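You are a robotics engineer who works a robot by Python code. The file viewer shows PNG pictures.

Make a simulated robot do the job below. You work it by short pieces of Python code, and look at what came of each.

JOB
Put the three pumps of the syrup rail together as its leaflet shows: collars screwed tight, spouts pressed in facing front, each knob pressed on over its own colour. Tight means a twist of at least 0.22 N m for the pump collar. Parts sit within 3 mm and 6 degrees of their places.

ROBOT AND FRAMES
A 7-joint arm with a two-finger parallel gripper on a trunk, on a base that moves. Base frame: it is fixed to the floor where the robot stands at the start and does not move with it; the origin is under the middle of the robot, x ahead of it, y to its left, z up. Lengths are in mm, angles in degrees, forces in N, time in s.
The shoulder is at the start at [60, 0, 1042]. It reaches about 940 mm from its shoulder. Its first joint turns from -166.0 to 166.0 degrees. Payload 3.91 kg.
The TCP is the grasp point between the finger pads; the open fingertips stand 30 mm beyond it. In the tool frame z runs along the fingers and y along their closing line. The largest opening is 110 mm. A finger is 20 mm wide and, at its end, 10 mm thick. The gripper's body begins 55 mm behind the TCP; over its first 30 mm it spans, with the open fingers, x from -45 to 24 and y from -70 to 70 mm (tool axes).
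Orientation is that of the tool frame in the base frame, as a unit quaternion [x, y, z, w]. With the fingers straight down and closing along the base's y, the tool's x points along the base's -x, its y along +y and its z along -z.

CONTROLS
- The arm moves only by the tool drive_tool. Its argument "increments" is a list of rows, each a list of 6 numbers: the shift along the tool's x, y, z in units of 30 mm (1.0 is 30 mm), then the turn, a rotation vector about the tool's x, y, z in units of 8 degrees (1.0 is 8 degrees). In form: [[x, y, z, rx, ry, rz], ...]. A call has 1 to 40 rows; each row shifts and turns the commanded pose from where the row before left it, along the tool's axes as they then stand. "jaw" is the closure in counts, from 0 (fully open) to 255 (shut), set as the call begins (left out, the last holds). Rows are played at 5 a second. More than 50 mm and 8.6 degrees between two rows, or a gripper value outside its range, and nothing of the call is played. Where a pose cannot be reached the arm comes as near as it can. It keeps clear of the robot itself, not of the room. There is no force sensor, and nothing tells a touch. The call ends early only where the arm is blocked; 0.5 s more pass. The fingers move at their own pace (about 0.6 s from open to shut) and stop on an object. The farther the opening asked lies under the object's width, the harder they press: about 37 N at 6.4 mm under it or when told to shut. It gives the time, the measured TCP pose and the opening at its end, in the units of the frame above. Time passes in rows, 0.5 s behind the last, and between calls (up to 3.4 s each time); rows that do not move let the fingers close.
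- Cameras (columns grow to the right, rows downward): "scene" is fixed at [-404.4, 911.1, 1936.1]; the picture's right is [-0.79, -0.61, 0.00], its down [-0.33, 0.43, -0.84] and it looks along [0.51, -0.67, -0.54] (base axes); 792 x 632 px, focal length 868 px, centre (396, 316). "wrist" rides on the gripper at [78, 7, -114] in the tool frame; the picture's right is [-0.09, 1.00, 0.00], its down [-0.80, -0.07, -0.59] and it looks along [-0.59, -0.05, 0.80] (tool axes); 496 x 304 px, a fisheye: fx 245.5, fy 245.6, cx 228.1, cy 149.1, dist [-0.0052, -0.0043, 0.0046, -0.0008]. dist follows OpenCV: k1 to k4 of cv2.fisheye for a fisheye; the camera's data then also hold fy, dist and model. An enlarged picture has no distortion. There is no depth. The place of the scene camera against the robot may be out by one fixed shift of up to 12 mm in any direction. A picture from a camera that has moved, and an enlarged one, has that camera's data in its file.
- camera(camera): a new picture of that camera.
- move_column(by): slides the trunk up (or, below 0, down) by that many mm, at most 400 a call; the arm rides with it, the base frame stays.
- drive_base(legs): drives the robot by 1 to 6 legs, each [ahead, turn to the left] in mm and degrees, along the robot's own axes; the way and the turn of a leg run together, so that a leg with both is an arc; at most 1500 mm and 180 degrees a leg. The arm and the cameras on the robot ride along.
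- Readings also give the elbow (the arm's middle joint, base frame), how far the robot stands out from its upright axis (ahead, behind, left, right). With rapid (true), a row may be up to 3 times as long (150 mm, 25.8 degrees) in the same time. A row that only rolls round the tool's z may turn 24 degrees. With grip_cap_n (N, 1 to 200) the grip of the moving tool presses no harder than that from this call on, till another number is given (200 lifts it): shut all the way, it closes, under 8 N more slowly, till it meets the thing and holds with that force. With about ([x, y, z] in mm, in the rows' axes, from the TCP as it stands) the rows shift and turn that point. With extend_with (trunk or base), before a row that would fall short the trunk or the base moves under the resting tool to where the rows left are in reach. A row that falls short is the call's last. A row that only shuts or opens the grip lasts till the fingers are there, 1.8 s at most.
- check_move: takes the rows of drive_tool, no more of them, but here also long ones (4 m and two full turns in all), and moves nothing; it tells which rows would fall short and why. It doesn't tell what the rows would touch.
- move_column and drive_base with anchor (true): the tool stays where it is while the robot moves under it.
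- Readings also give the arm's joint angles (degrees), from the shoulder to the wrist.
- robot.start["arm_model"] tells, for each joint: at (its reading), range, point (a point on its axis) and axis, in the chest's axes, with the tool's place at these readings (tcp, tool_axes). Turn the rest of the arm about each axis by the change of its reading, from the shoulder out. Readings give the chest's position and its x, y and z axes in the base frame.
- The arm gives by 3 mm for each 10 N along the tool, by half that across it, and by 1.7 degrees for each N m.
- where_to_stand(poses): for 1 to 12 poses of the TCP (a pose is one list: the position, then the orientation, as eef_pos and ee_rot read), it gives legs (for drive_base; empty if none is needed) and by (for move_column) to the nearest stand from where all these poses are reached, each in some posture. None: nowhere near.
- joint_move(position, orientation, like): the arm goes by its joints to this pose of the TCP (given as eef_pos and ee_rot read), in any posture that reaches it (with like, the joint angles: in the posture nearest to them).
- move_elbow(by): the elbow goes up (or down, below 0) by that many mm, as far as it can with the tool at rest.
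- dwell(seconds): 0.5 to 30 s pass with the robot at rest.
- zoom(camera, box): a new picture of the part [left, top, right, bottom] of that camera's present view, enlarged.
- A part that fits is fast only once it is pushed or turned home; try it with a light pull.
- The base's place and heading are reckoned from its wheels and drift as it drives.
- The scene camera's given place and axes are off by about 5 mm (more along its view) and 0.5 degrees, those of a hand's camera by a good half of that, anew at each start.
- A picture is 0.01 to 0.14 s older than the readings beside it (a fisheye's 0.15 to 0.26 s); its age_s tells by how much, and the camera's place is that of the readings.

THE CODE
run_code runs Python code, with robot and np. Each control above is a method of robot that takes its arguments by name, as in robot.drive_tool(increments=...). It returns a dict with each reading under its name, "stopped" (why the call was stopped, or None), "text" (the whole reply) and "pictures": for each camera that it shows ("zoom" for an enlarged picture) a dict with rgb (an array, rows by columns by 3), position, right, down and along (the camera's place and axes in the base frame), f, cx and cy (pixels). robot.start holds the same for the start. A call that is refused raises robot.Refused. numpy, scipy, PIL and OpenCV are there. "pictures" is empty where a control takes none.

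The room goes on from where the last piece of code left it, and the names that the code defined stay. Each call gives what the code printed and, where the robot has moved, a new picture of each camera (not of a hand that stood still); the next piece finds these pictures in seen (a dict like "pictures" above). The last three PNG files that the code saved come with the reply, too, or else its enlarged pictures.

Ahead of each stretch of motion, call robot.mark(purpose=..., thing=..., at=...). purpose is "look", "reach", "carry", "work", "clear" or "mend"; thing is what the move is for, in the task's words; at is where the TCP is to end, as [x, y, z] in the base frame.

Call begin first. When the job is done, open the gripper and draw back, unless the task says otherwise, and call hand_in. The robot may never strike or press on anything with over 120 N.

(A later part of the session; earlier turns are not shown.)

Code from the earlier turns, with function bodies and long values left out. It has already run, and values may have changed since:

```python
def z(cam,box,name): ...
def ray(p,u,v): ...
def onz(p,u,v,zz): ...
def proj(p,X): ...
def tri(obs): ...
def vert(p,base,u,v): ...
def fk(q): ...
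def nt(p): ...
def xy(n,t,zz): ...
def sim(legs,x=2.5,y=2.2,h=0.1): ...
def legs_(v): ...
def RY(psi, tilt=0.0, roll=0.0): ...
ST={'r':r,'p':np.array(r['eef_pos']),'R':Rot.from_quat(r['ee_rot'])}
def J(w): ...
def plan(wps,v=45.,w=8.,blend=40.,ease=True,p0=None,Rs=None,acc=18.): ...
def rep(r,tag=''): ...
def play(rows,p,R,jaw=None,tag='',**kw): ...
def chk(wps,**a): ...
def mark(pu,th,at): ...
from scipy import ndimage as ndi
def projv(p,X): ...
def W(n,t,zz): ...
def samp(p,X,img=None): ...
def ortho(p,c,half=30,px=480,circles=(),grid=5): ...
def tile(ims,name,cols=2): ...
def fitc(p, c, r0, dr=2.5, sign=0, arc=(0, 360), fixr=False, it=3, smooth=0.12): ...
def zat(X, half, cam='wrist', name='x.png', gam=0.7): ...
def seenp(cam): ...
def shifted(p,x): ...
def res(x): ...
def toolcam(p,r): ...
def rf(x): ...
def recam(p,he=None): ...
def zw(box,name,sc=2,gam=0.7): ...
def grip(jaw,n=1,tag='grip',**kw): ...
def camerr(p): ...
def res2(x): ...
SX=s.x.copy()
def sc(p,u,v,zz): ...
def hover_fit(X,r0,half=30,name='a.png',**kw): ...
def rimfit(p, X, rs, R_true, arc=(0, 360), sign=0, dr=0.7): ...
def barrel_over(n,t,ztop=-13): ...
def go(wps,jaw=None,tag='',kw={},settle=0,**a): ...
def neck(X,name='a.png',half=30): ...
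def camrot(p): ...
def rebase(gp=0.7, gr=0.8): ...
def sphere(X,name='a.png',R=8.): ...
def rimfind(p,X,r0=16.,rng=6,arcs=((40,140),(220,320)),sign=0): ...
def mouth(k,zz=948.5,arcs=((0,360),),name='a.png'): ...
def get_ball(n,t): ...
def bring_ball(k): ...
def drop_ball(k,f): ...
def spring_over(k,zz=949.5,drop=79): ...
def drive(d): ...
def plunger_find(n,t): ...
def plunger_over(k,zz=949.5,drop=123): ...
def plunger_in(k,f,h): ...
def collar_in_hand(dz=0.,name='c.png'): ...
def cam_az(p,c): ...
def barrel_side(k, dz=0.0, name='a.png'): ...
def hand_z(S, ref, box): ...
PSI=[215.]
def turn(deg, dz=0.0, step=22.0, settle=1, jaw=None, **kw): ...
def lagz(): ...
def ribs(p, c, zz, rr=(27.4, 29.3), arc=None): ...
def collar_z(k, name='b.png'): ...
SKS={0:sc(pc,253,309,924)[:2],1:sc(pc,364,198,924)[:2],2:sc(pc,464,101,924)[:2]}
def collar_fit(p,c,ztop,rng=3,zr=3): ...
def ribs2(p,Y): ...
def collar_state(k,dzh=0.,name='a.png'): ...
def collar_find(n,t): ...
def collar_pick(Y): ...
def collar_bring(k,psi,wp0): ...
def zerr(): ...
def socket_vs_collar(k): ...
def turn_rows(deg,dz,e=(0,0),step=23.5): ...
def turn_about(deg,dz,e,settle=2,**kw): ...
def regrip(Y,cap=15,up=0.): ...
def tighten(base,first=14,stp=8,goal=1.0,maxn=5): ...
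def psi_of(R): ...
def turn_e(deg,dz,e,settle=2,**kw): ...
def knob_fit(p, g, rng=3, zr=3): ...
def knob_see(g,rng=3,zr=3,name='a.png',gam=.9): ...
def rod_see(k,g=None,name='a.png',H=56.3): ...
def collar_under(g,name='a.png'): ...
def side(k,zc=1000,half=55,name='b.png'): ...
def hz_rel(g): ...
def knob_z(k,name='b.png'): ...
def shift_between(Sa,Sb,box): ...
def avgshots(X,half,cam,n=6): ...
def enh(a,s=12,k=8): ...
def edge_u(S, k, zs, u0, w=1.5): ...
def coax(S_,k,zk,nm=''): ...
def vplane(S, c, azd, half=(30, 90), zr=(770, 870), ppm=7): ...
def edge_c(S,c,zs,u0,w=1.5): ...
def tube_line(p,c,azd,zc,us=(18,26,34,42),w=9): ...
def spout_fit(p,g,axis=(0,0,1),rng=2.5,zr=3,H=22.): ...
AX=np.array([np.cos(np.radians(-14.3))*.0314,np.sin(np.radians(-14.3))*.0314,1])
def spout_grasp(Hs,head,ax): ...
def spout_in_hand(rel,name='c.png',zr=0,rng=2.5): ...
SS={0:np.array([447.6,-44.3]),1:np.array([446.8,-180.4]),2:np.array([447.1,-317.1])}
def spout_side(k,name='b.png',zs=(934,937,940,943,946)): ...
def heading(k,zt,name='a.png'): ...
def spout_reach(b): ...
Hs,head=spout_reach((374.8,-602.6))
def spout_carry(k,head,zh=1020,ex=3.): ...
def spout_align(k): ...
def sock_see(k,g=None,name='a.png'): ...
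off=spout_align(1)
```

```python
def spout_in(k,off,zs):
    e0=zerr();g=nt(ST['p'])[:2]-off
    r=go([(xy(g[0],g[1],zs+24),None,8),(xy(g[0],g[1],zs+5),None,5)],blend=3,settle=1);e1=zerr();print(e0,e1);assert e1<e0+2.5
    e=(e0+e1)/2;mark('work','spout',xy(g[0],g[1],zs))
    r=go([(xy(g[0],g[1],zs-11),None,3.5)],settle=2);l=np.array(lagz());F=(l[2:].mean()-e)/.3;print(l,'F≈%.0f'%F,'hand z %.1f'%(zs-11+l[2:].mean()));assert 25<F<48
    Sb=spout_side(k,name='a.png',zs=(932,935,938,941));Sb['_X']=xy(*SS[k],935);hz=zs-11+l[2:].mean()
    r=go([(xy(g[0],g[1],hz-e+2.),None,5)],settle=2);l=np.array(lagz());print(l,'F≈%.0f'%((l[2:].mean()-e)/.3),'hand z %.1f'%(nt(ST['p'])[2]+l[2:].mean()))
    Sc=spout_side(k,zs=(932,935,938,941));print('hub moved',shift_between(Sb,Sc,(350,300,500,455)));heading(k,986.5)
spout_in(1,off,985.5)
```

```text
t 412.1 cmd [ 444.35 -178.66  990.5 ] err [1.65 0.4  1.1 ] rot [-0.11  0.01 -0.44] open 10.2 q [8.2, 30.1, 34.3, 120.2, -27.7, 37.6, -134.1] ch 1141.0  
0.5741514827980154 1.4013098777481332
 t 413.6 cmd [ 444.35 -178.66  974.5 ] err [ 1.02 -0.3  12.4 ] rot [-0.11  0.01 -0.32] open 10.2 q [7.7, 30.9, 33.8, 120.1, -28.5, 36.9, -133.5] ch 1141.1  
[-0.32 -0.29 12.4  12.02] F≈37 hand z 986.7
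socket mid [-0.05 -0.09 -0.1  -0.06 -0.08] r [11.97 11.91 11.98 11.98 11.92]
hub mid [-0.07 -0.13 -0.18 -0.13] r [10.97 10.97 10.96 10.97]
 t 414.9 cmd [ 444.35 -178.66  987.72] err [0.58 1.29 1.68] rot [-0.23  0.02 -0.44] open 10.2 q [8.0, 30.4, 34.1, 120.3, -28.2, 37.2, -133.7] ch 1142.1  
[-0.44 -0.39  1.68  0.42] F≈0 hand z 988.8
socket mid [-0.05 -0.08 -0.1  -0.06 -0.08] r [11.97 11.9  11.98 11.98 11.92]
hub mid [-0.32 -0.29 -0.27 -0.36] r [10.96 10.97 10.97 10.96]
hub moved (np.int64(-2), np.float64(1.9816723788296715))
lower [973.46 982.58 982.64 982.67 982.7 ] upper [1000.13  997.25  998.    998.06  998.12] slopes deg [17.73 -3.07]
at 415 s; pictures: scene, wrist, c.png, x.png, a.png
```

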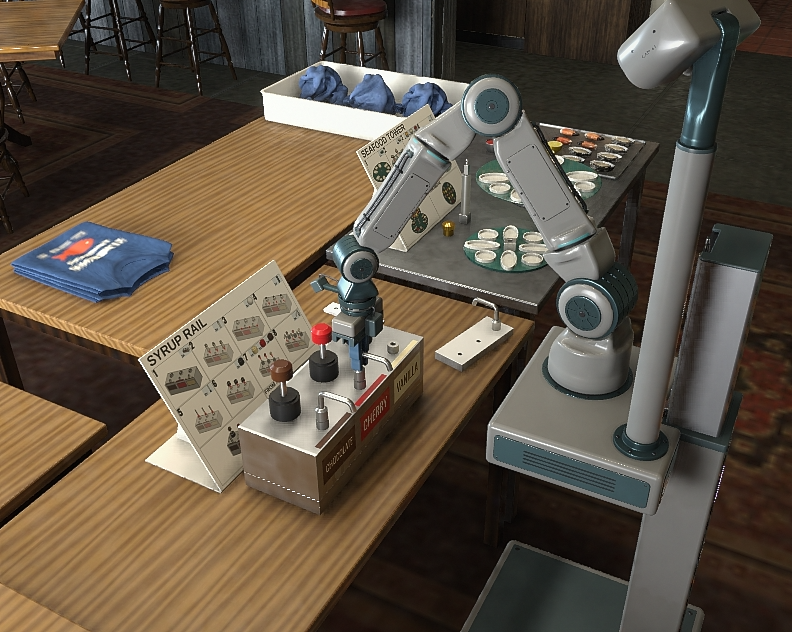

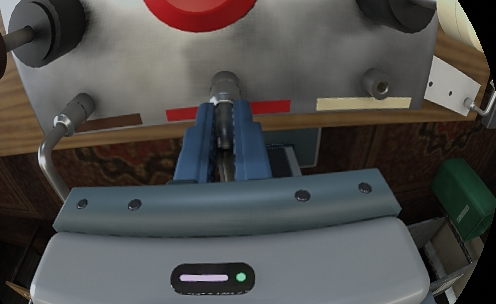

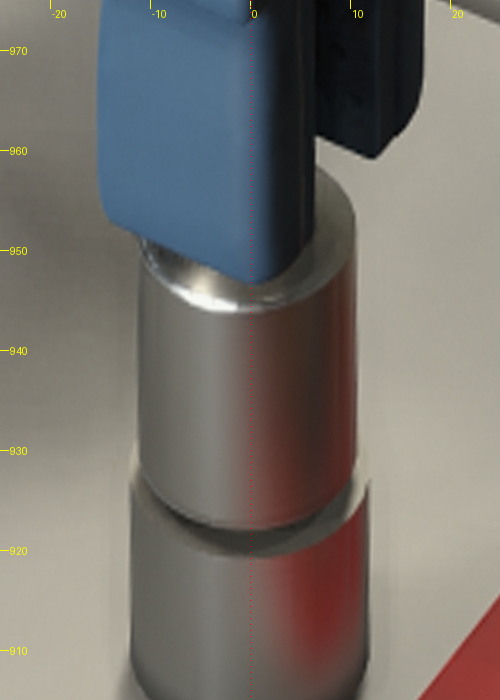

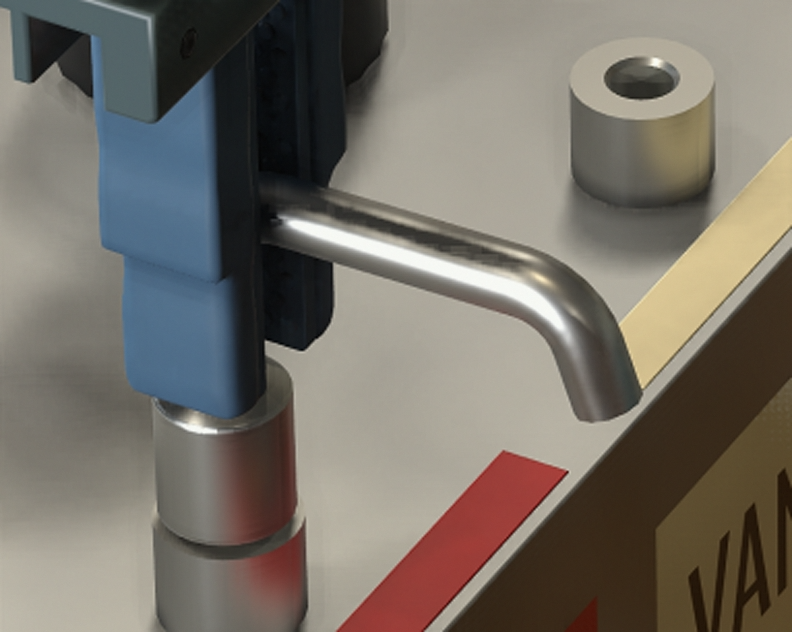

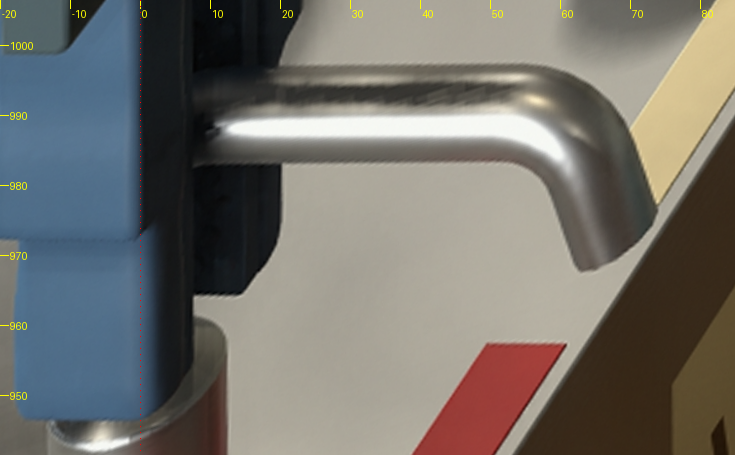

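```python
g=nt(ST['p'])[:2];mark('mend','spout',xy(g[0],g[1],975))
def sshot(k):
    S=shifted(zat((SS[k][0],SS[k][1],940),36,cam='scene',name='b.png'),SX);S['_X']=xy(*SS[k],935);return S
def hubstate(S,k):
    # height of the hub's shoulder over the socket's top rim, from their near edges; sideways offset
    az=cam_az(S,SS[k]);a=np.radians(np.arange(az-5,az+40,1.))[:,None];out=[]
    for rr,z0,z1 in((11.95,926.9,928.9),(10.95,949,954.5),(10.95,927.6,932)):
        zs=np.arange(z0,z1,.02);v=samp(S,W(SS[k][0]+rr*np.cos(a)+0*zs,SS[k][1]+rr*np.sin(a)+0*zs,zs+0*a)).mean(0);d=np.linalg.norm(ndi.gaussian_filter1d(v,8,axis=0,order=1),axis=1);out.append(zs[d.argmax()])
    L=edge_c(S,SS[k],(934,936,938,940),-11,1);R_=edge_c(S,SS[k],(934,936,938,940),11,1);L0=edge_c(S,SS[k],(914,917,920,923),-12,1);R0_=edge_c(S,SS[k],(914,917,920,923),12,1)
    return np.array(out),np.median((L+R_)/2)-np.median((L0+R0_)/2)
Sref_=sshot(1);print('first spout',hubstate(sshot(0),0));print('now',hubstate(Sref_,1));PS_=[]
for zc in (986.4,984.8,982.5,979,974.5):
    r=go([(xy(g[0],g[1],zc),None,3.5)],settle=1);l=np.array(lagz());S=sshot(1);PS_.append(S);m=shift_between(Sref_,S,(360,305,500,420))[1]
    print('   cmd',zc,'moved %.2f'%m,'F %.1f'%((987.72-zc+m)/.3),hubstate(S,1))
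```

```text
first spout (array([928.52, 950.22, 928.5 ]), np.float64(-0.05499999999999883))
now (array([928.26, 951.92, 930.34]), np.float64(-0.21499999999999542))
 t 415.6 cmd [ 444.35 -178.66  986.4 ] err [0.38 0.11 1.2 ] rot [-0.23  0.02 -0.44] open 10.2 q [7.8, 30.5, 33.9, 120.5, -28.4, 36.9, -133.3] ch 1142.1  
   cmd 986.4 moved -1.72 F -1.3 (array([928.26, 950.14, 928.42]), np.float64(-0.08999999999999808))
 t 416.1 cmd [ 444.35 -178.66  984.8 ] err [0.38 0.11 2.8 ] rot [-0.23  0.02 -0.44] open 10.2 q [7.7, 30.6, 33.9, 120.4, -28.5, 36.9, -133.3] ch 1142.3  
   cmd 984.8 moved -1.86 F 3.5 (array([928.26, 949.94, 928.3 ]), np.float64(-0.0799999999999983))
 t 416.6 cmd [ 444.35 -178.66  982.5 ] err [0.38 0.11 5.1 ] rot [-0.23  0.02 -0.44] open 10.2 q [7.7, 30.7, 33.9, 120.4, -28.5, 36.9, -133.3] ch 1142.3  
   cmd 982.5 moved -1.79 F 11.4 (array([928.26, 949.96, 928.3 ]), np.float64(-0.0799999999999983))
 t 417.1 cmd [ 444.35 -178.66  979.  ] err [0.38 0.11 8.6 ] rot [-0.23  0.02 -0.44] open 10.2 q [7.7, 30.8, 33.9, 120.3, -28.5, 36.9, -133.3] ch 1141.3  
   cmd 979 moved -1.77 F 23.2 (array([928.26, 949.96, 928.3 ]), np.float64(-0.0799999999999983))
 t 417.8 cmd [ 444.35 -178.66  974.5 ] err [ 0.38  0.11 13.1 ] rot [-0.11  0.01 -0.44] open 10.2 q [7.8, 30.9, 33.9, 120.2, -28.6, 36.9, -133.3] ch 1141.3  
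   cmd 974.5 moved -1.85 F 37.9 (array([928.26, 949.94, 928.3 ]), np.float64(-0.08499999999999819))
at 418 s; pictures: scene, wrist, b.png
```

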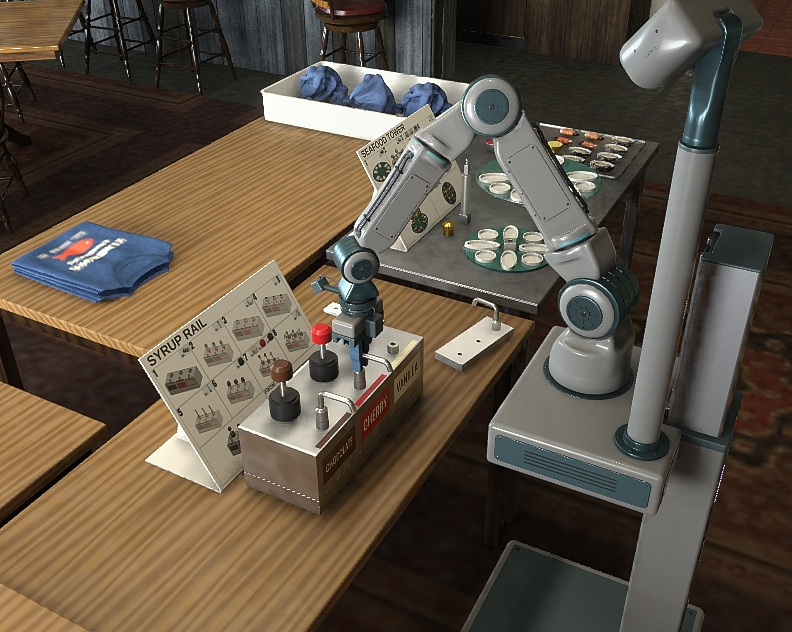

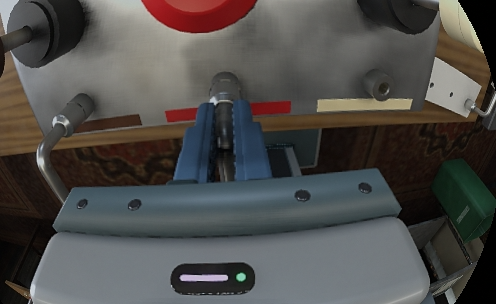

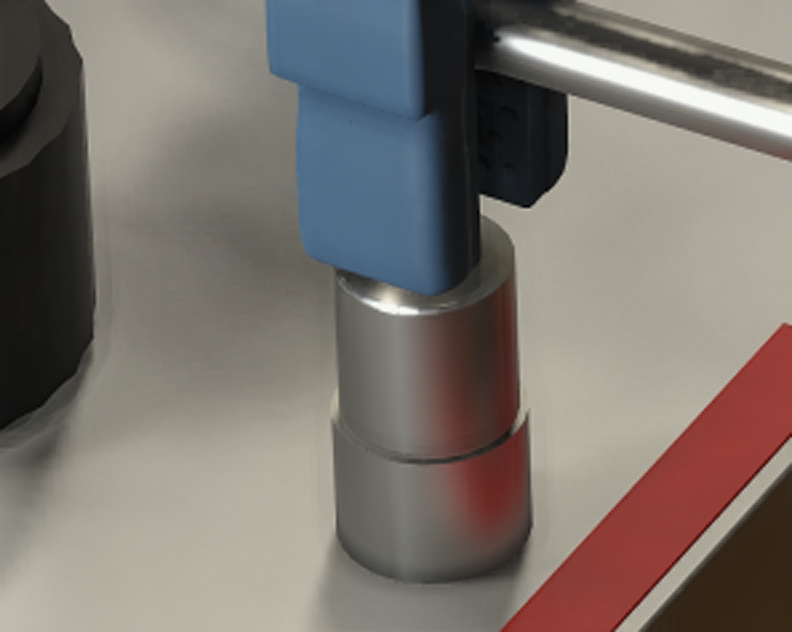

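```python
r=go([(xy(g[0],g[1],985),None,4),(xy(g[0],g[1],986.9),None,1.2)],blend=.5,settle=2);l=np.array(lagz());S=sshot(1);m=shift_between(Sref_,S,(360,305,500,420))[1]
print(l,'moved %.2f'%m,'F %.1f'%((987.72-986.9+m)/.3),hubstate(S,1))
```

```text
t 419.3 cmd [ 444.35 -178.66  986.9 ] err [0.8  0.75 0.8 ] rot [-0.24 -0.1  -0.55] open 10.2 q [7.8, 30.4, 34.1, 120.4, -28.4, 37.2, -133.3] ch 1141.0  
[-0.55 -0.5   0.8   2.05] moved -0.25 F 1.9 (array([928.24, 951.98, 930.36]), np.float64(-0.3149999999999933))
at 419 s; pictures: scene, wrist, b.png
```

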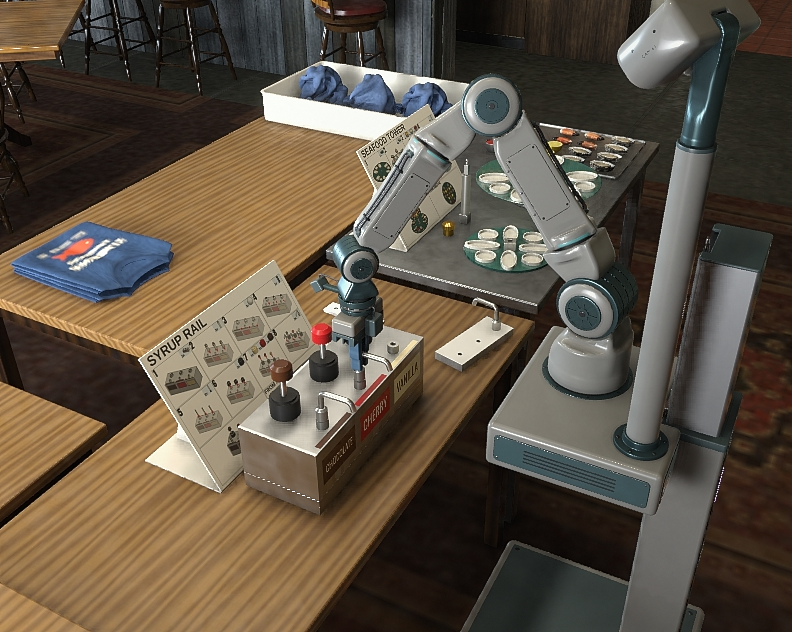

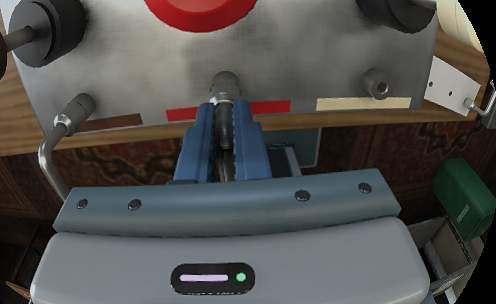

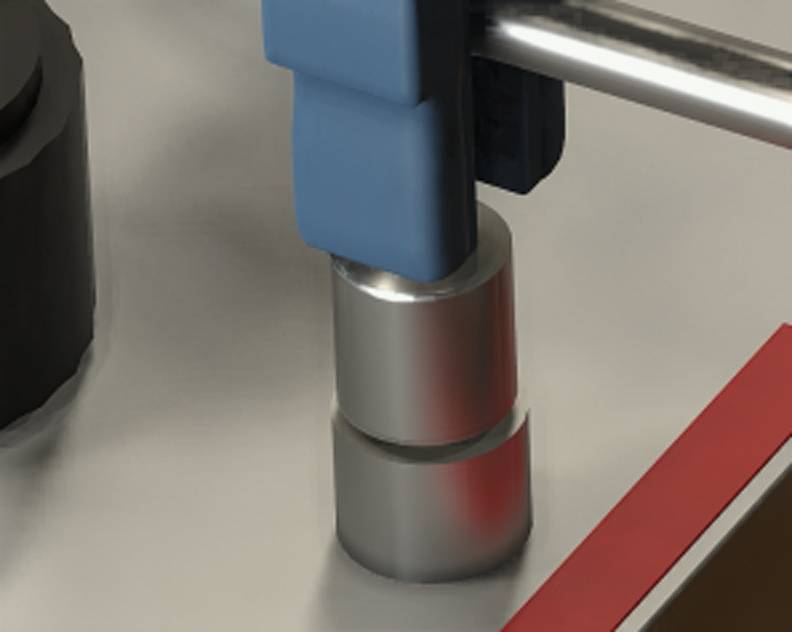

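```python
def probe(k,zc,v=3.5,settle=1,xy_=None):
    q_=nt(ST['p'])[:2] if xy_ is None else xy_
    import io,contextlib
    with contextlib.redirect_stdout(io.StringIO()): r=go([(xy(q_[0],q_[1],zc),None,v)],settle=settle)
    l=np.array(lagz());S=sshot(k);h,o=hubstate(S,k);print('t',r['time'],'cmd',zc,'gap %.2f'%(h[1]-h[0]-21.7),'side %.2f'%o,'ez',l[2:],'chest',r['chest position'][2]);return h[1]-h[0]-21.7
for zc in (986.4,985.9,985.4,984.9,984.2):
    gp=probe(1,zc)
    if gp<.1: break
```

```text
t 419.8 cmd 986.4 gap 1.84 side -0.16 ez [1.2  2.47] chest 1141.0
t 420.5 cmd 985.9 gap 0.12 side -0.09 ez [0.8  1.98] chest 1140.9
t 420.9 cmd 985.4 gap 0.00 side -0.08 ez [1.3  2.39] chest 1141.0
at 421 s; pictures: scene, wrist, b.png
```

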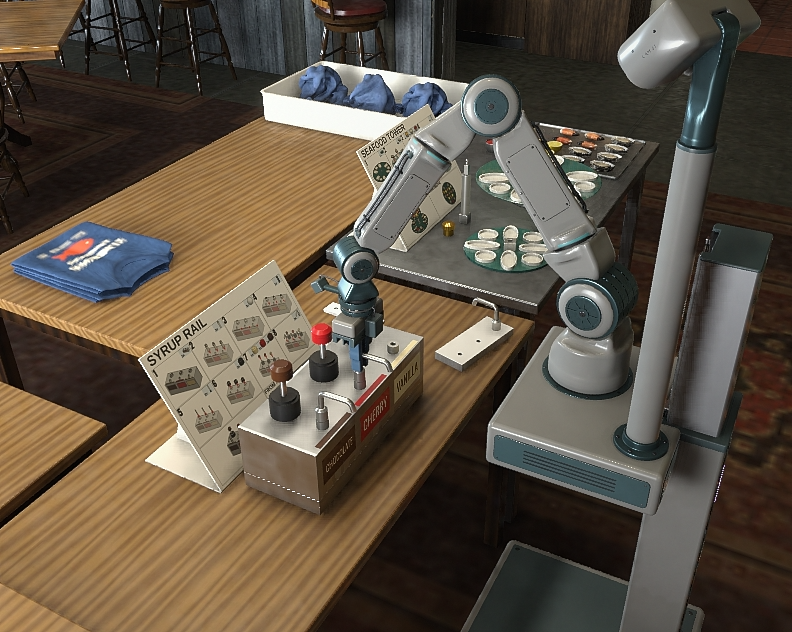

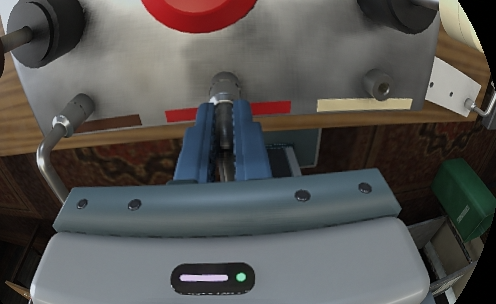

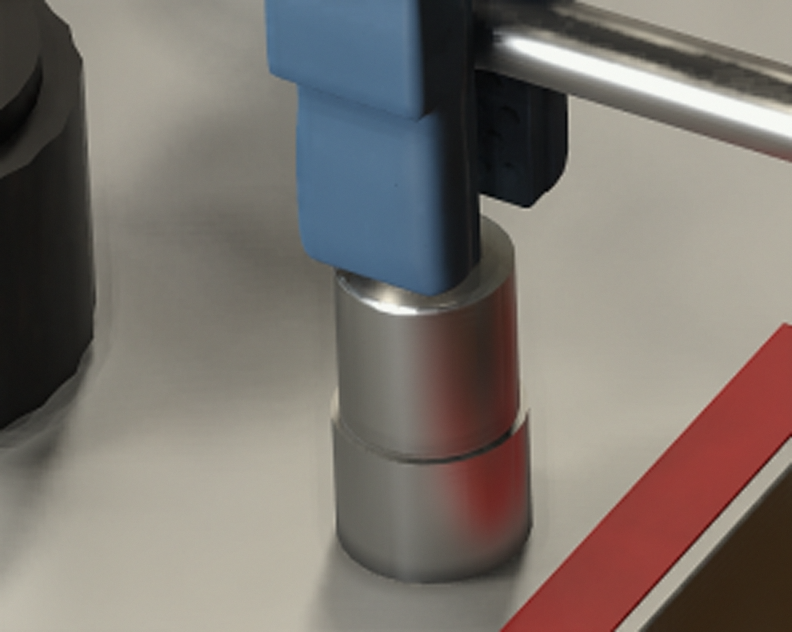

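```python
for zc in (986.1,986.7,987.3):
    gp=probe(1,zc,v=1.2)
    if gp>.5: break
```

```text
t 421.4 cmd 986.1 gap 0.00 side -0.08 ez [0.6  1.69] chest 1140.9
t 421.9 cmd 986.7 gap 0.00 side -0.08 ez [0.  1.1] chest 1140.9
t 422.4 cmd 987.3 gap 0.00 side -0.08 ez [-0.6  0.5] chest 1140.9
at 422 s; pictures: scene, wrist, b.png
```

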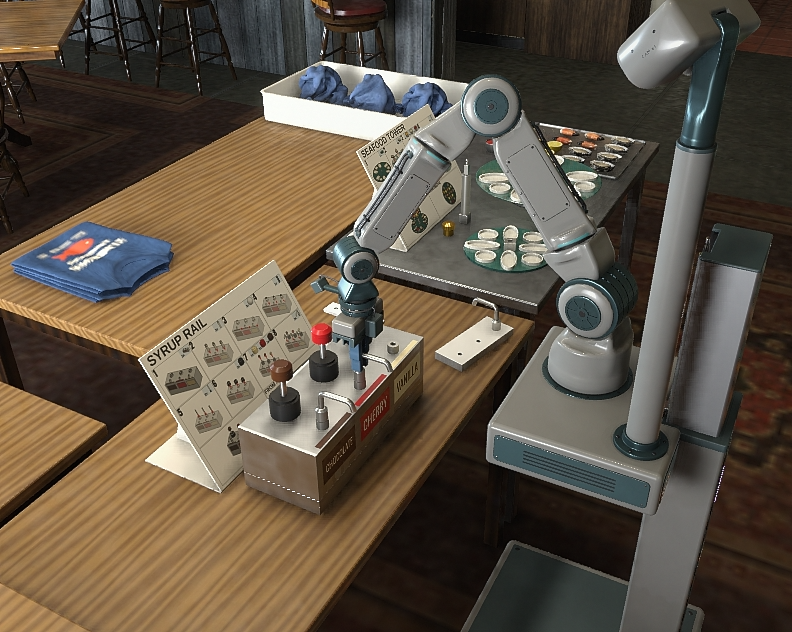

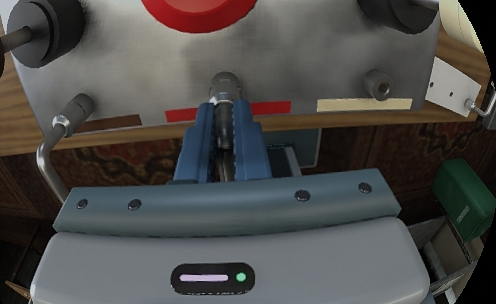

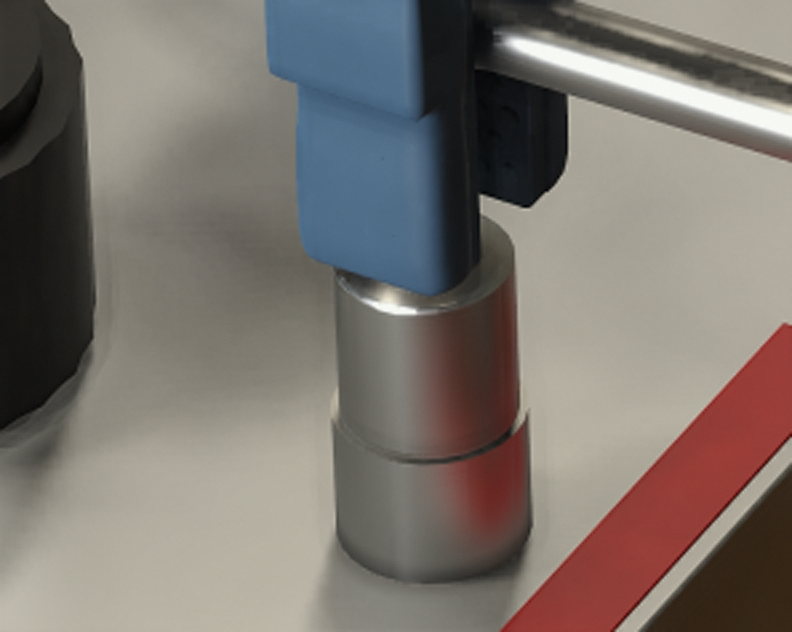

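```python
Hs,head=spout_reach((358.1,-671.4))
print('spout 0',hubstate(sshot(0),0),'spout 1',hubstate(sshot(1),1))
def knobstate(k):
    S=shifted(zat((SKS[k][0],SKS[k][1],985),50,cam='scene',name='x.png'),SX);c=SKS[k];az=cam_az(S,c);a=np.radians(np.arange(az-40,az+40,1.))[:,None];out=[]
    for rr,z0,z1 in((23.65,951.5,957),(19.9,992,1001),(19.9,1007,1013.5)):
        zs=np.arange(z0,z1,.02);v=samp(S,W(c[0]+rr*np.cos(a)+0*zs,c[1]+rr*np.sin(a)+0*zs,zs+0*a));d=np.linalg.norm(ndi.gaussian_filter1d(v,10,axis=1,order=1),axis=2);out.append(np.median(zs[d.argmax(1)]))
    print(k,'collar top, knob underside, parting line',np.array(out),'underside over collar %.2f'%(out[1]-out[0]));return vplane(S,c,az+90,half=(32,32),zr=(930,1040),ppm=6)
tile([knobstate(k) for k in range(3)],'b.png',cols=3)
```

```text
grip t 423.0 cmd [ 444.35 -178.66  987.3 ] err [1.17 1.19 1.3 ] rot [-0.12 -0.1  -0.44] open 32.4 q [8.0, 30.4, 34.2, 120.4, -28.3, 37.1, -133.4] ch 1141.1  
30 every row is in reach
 t 429.7 cmd [ 361.1 -672.4  890. ] err [-0.52  1.89  2.4 ] rot [-0.06  0.05  0.03] open 32.4 q [40.0, 42.7, -9.4, 112.0, 11.4, 27.6, -42.6] ch 1141.0  
ez 2.8310015396979793 [ 358.75 -673.32  795.87] 1.1700102756514843 free (array([ 358.15, -672.99,  798.31]), np.float64(1.1707392373849912))
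tube mid [0.1  0.04 0.07 0.06] r [5.62 5.59 5.62 5.61] heading -14.08 offset at the riser 0.11
spout 0 (array([928.52, 950.24, 928.5 ]), np.float64(-0.049999999999998934)) spout 1 (array([928.26, 950.  , 928.3 ]), np.float64(-0.08499999999999819))
0 collar top, knob underside, parting line [ 955.26  997.5  1011.61] underside over collar 42.24
1 collar top, knob underside, parting line [ 953.88  995.96 1010.62] underside over collar 42.08
2 collar top, knob underside, parting line [ 954.16  996.28 1010.38] underside over collar 42.12
at 430 s; pictures: scene, wrist, a.png, x.png, b.png
```

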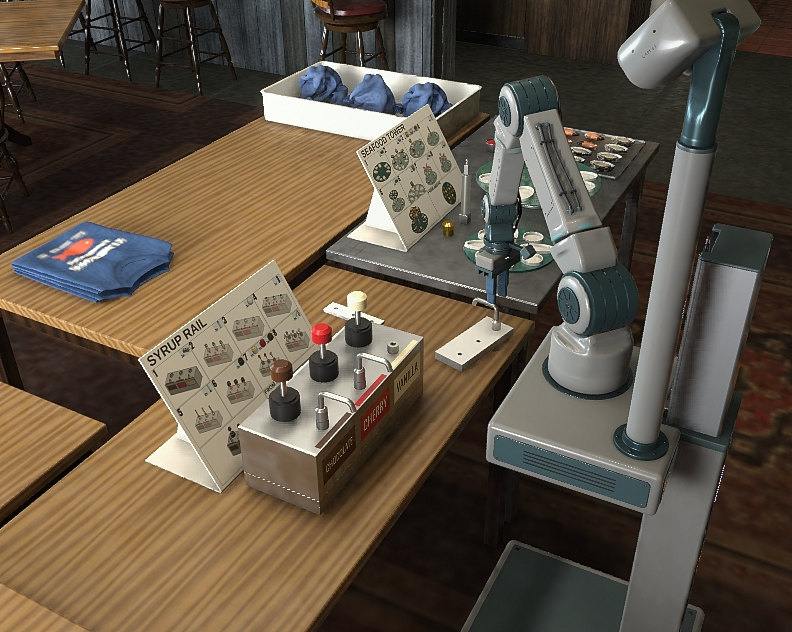

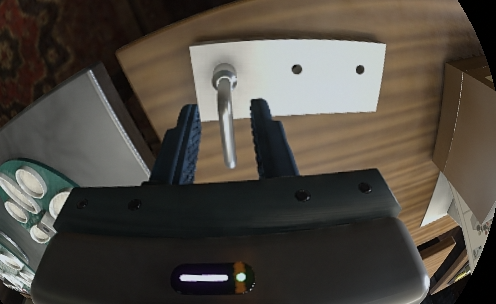

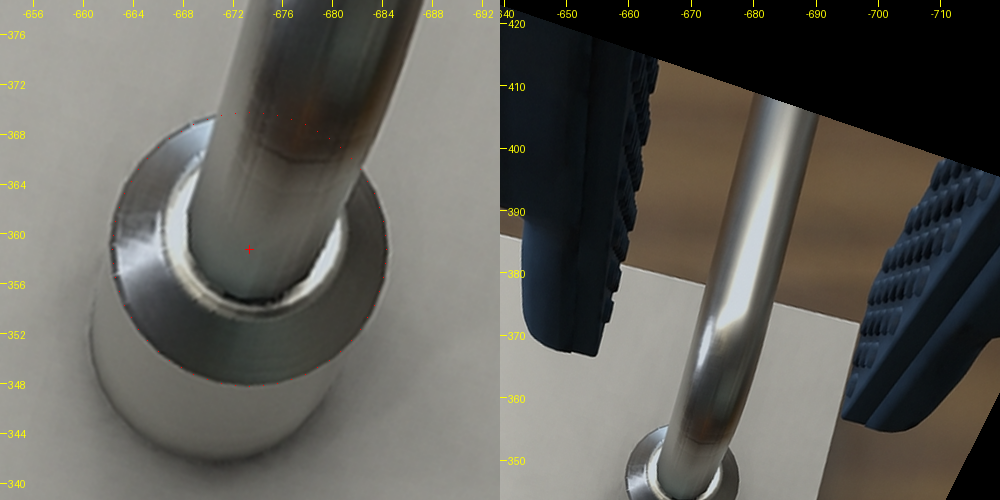

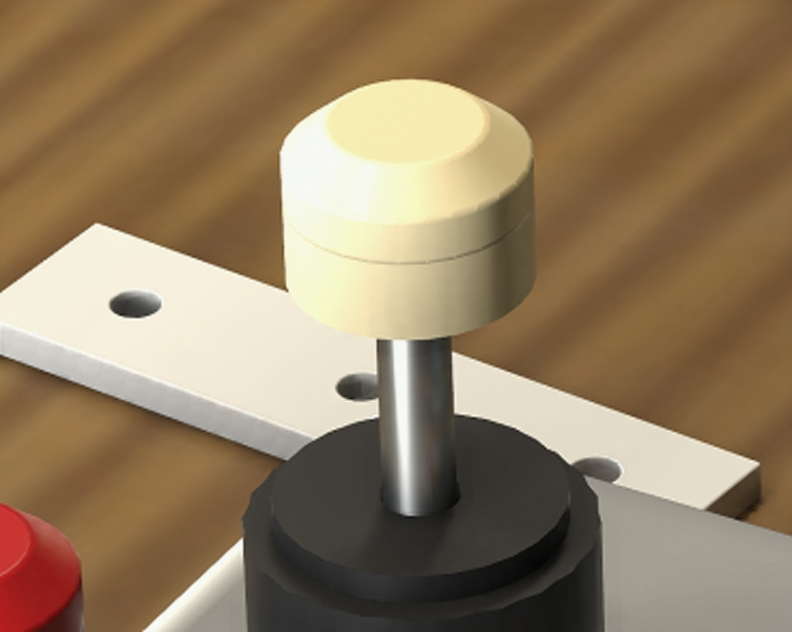

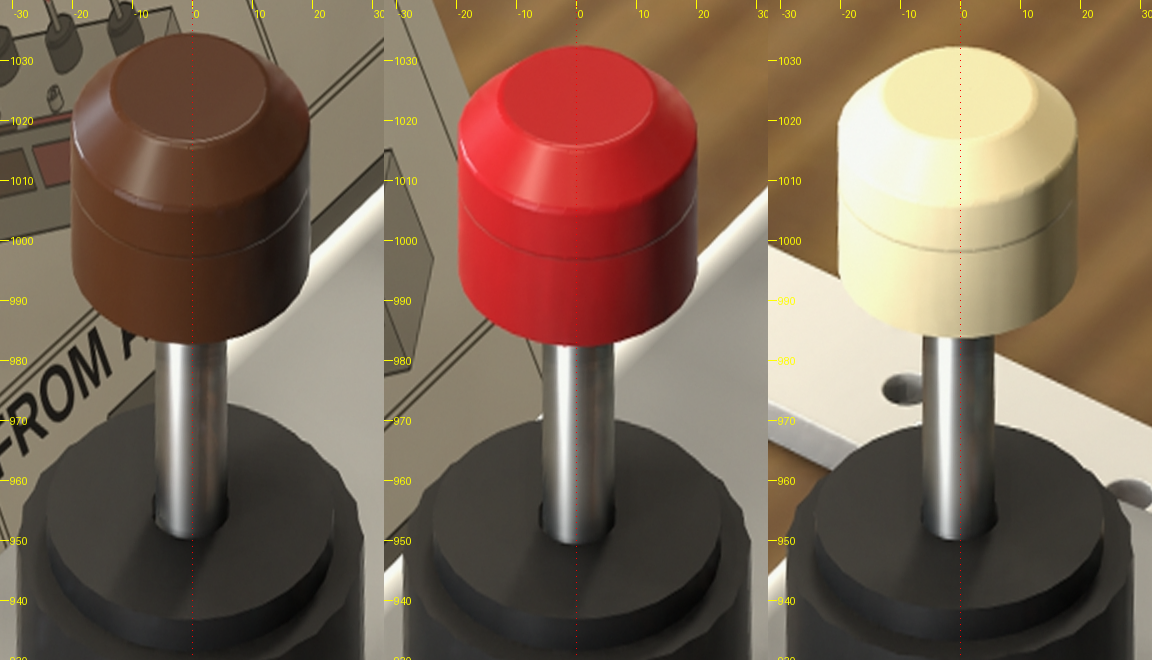

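```python
p,H1,ES=spout_grasp(Hs+[-.6,.2,1.3],head,AX)
SS0=dict(SS);r=spout_carry(2,head,ex=2.6);off=spout_align(2)
```

```text
t 430.9 cmd [ 361.26 -673.9   835.67] err [ 0.52 -0.96  3.33] rot [-0.06  0.05  0.11] open 30.4 q [41.7, 49.9, -7.5, 109.8, 12.2, 22.5, -43.5] ch 1141.0  
grip t 431.9 cmd [ 361.26 -673.9   835.67] err [ 0.48 -1.16  3.33] rot [-0.06  0.05  0.11] open 10.4 q [41.7, 49.9, -7.5, 109.8, 12.2, 22.5, -43.5] ch 1141.0  
hub [ 357.36 -673.16  797.17] 0.97 in tool [ 2.75 -0.23 38.61] free (array([ 357.7 , -673.33,  796.15]), np.float64(0.9786816614240557))
31 every row is in reach
 t 438.8 cmd [ 444.5 -317.1 1020. ] err [0.72 1.49 1.7 ] rot [-0.34  0.03  0.02] open 10.4 q [30.7, 23.6, 37.6, 124.5, -23.4, 38.8, -156.3] ch 1142.4  
hub [ 448.27 -317.45  983.6 ] 0.92 in tool [ 3.77  0.35 36.4 ] free (array([ 449.16, -317.55,  985.87]), np.float64(0.9531201965576306))
ez 1.32 top [ 445.58 -314.6    11.94    0.96] foot [ 445.73 -314.57   11.9     0.93] bore [ 445.44 -314.54    6.35    0.75]
socket mid [0.43 0.42 0.41 0.41 0.43] r [12.01 12.02 12.03 12.03 12.01]
stem mid [-0.34 -0.26 -0.27 -0.29] r [4.78 4.94 4.97 4.97]
hub mid [-0.84 -0.9  -0.92 -0.97 -1.02] r [10.56 10.52 10.5  10.57 10.64]
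stem off by n 3.07 t -2.85; wrist alone n 2.69
at 439 s; pictures: scene, wrist, a.png, b.png, c.png
```

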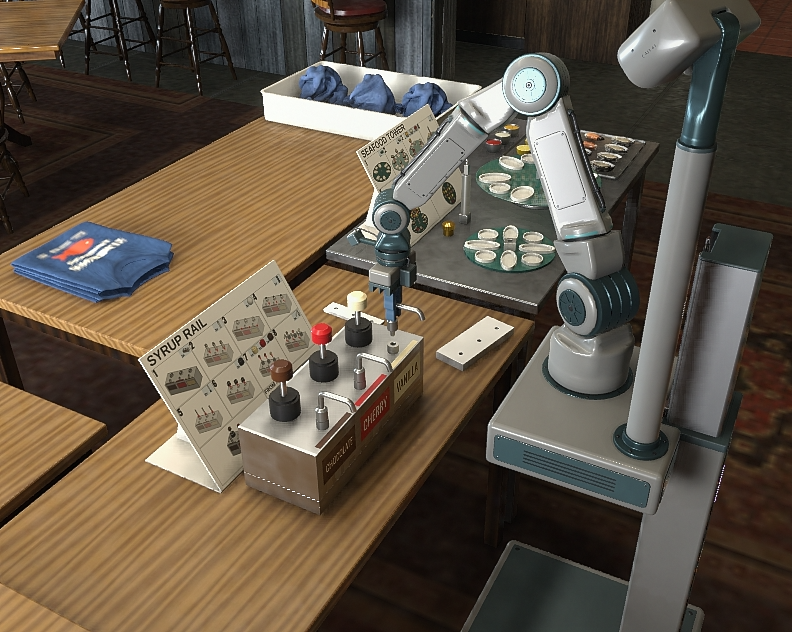

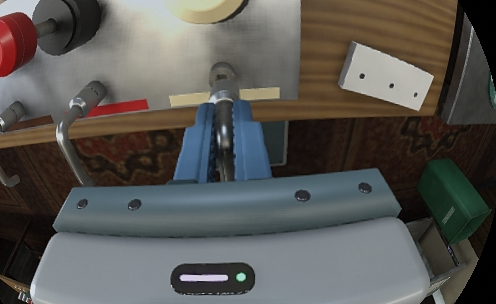

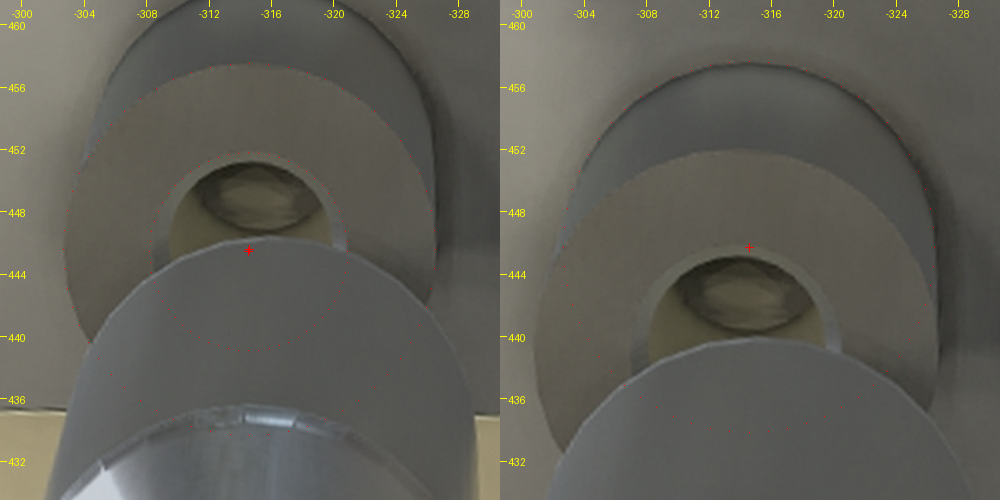

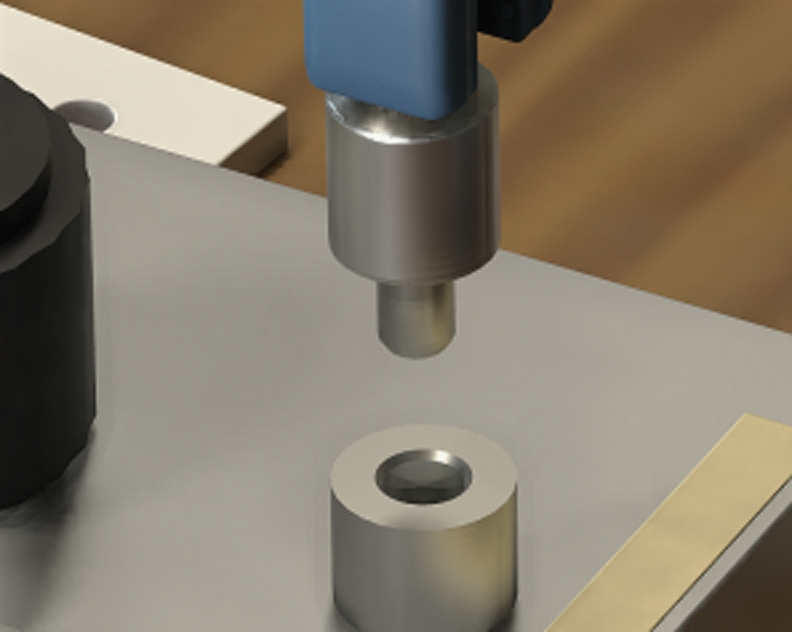

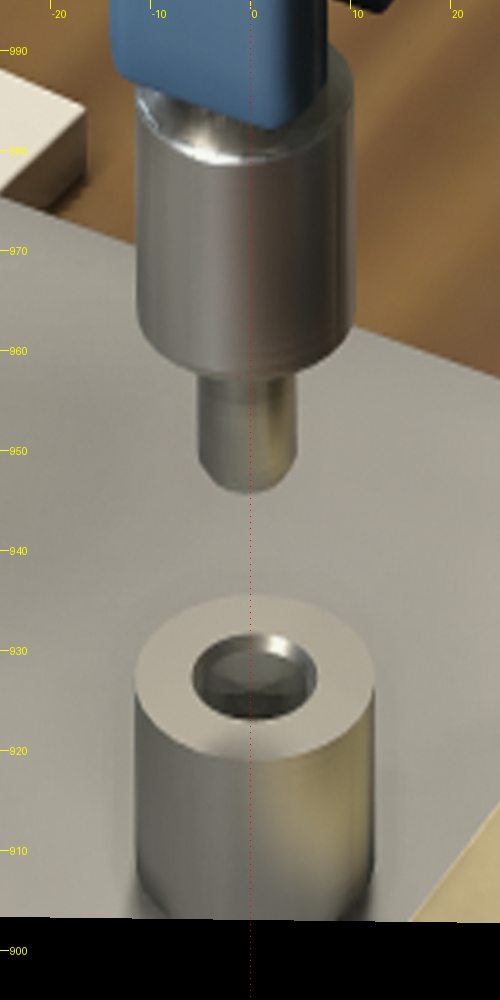

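```python
e0=zerr();g=nt(ST['p'])[:2]-[2.35,-2.85]
r=go([(xy(g[0],g[1],1011),None,8),(xy(g[0],g[1],990),None,5)],blend=3,settle=1);e1=zerr();print(e0,e1);assert e1<e0+2.5
mark('work','spout',xy(g[0],g[1],985))
def hubstate(S,k):
    az=cam_az(S,SS[k]);a=np.radians(np.arange(az-5,az+40,1.))[:,None];out=[];b=(0,0,-.9)[k]
    for rr,z0,z1 in((11.95,926.9,928.9),(10.95,949,954.5),(10.95,927.6,932)):
        zs=np.arange(z0+b,z1+b,.02);v=samp(S,W(SS[k][0]+rr*np.cos(a)+0*zs,SS[k][1]+rr*np.sin(a)+0*zs,zs+0*a)).mean(0);d=np.linalg.norm(ndi.gaussian_filter1d(v,8,axis=0,order=1),axis=1);out.append(zs[d.argmax()])
    u=(0,0,.4)[k];L=edge_c(S,SS[k],(934,936,938,940),-11+u,.7);R_=edge_c(S,SS[k],(934,936,938,940),11+u,.7);L0=edge_c(S,SS[k],(914,917,920,923),-12+u,.7);R0_=edge_c(S,SS[k],(914,917,920,923),12+u,.7)
    return np.array(out),np.median((L+R_)/2)-np.median((L0+R0_)/2)
gp=probe(2,980,v=3,settle=2);Sb=spout_side(2,name='a.png',zs=(932,935,938,941))
gp=probe(2,985.8,v=1.2,settle=2);print(hubstate(sshot(2),2))
```

```text
t 440.4 cmd [ 442.15 -314.25  990.  ] err [0.37 0.71 1.6 ] rot [-0.23  0.02  0.02] open 10.4 q [27.6, 26.9, 34.6, 125.9, -27.4, 34.5, -152.4] ch 1142.4  
1.3156195931101138 1.467223750852952
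t 441.6 cmd 980 gap 0.20 side -0.08 ez [6.1  7.42] chest 1141.9
socket mid [0.44 0.46 0.48 0.48 0.49] r [12.06 12.04 12.04 12.02 12.01]
hub mid [0.41 0.39 0.4  0.41] r [11.07 11.05 11.04 11.01]
t 443.1 cmd 985.8 gap 0.20 side -0.08 ez [0.3  1.63] chest 1141.1
(array([927.24, 949.14, 927.3 ]), np.float64(-0.0749999999999984))
at 443 s; pictures: scene, wrist, a.png, c.png, b.png
```

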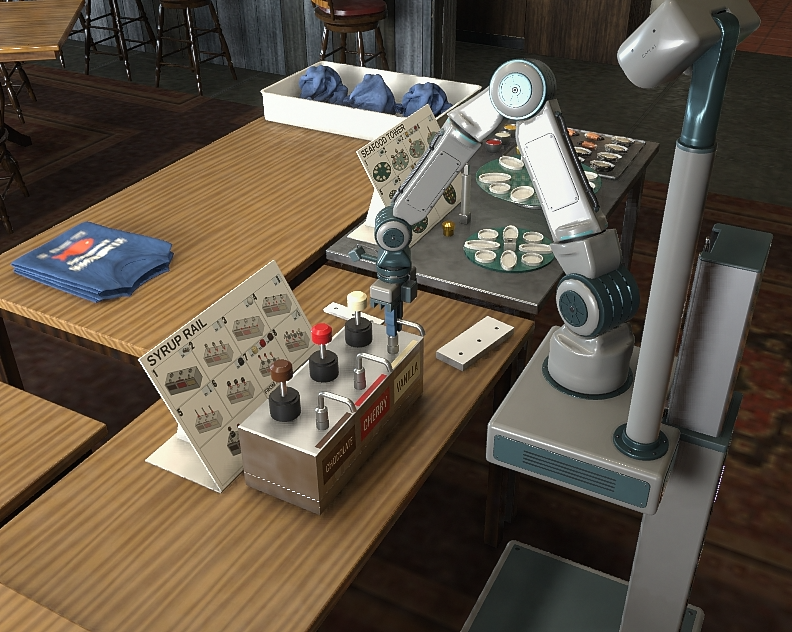

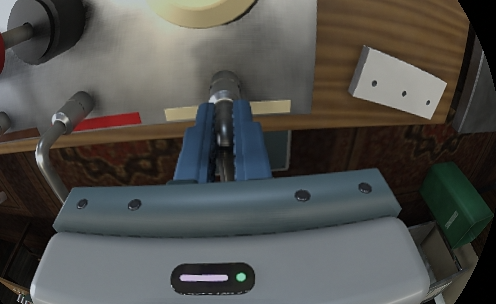

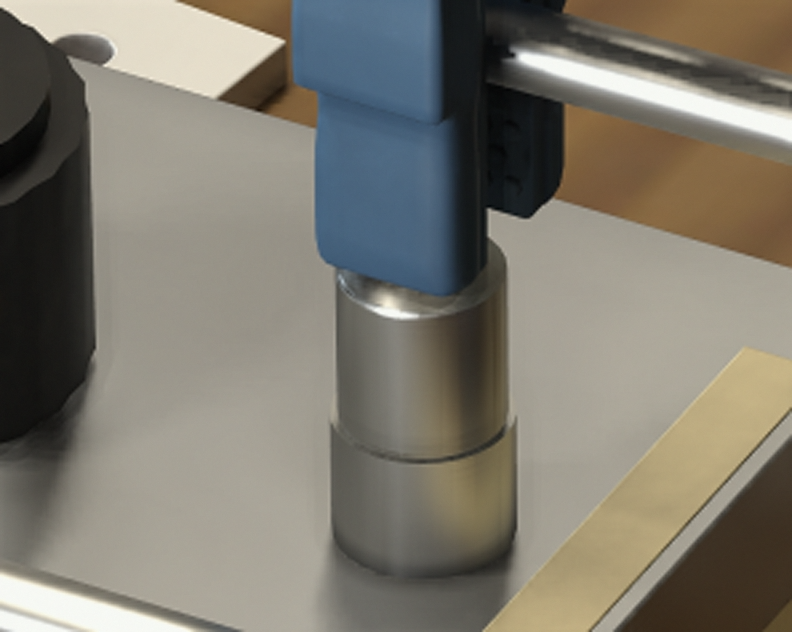

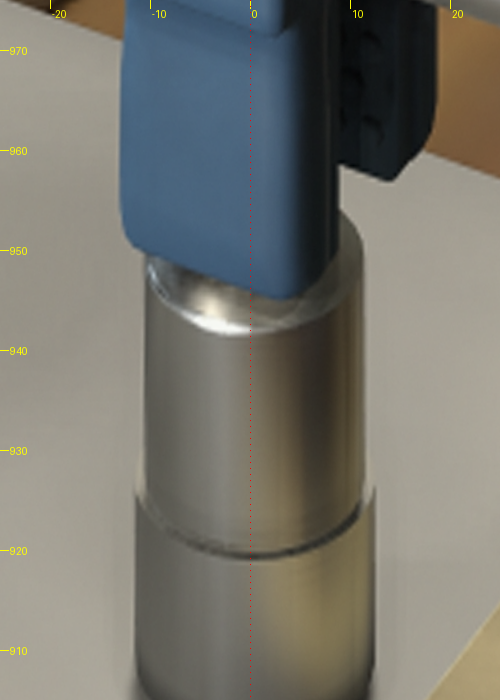

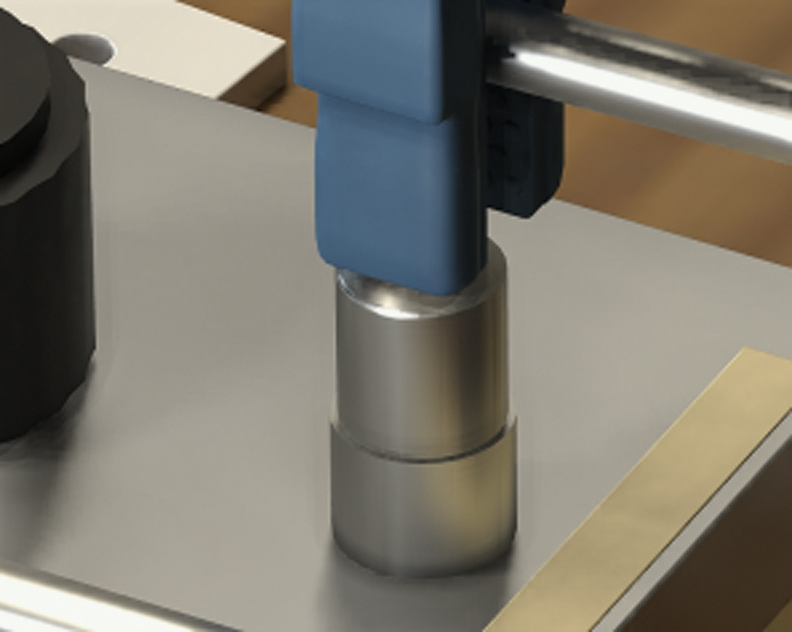

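```python
gp=probe(2,986.8,v=1.2,settle=1);print(hubstate(sshot(2),2));S=heading(2,985.5)
```

```text
t 443.6 cmd 986.8 gap 0.20 side -0.07 ez [-0.7   0.63] chest 1141.1
(array([927.24, 949.14, 927.32]), np.float64(-0.0799999999999983))
lower [981.13 981.22 981.22 981.31 981.37] upper [999.16 994.84 994.81 994.87 995.02] slopes deg [ 0.54 -7.88]
at 444 s; pictures: scene, wrist, b.png, x.png, a.png
```

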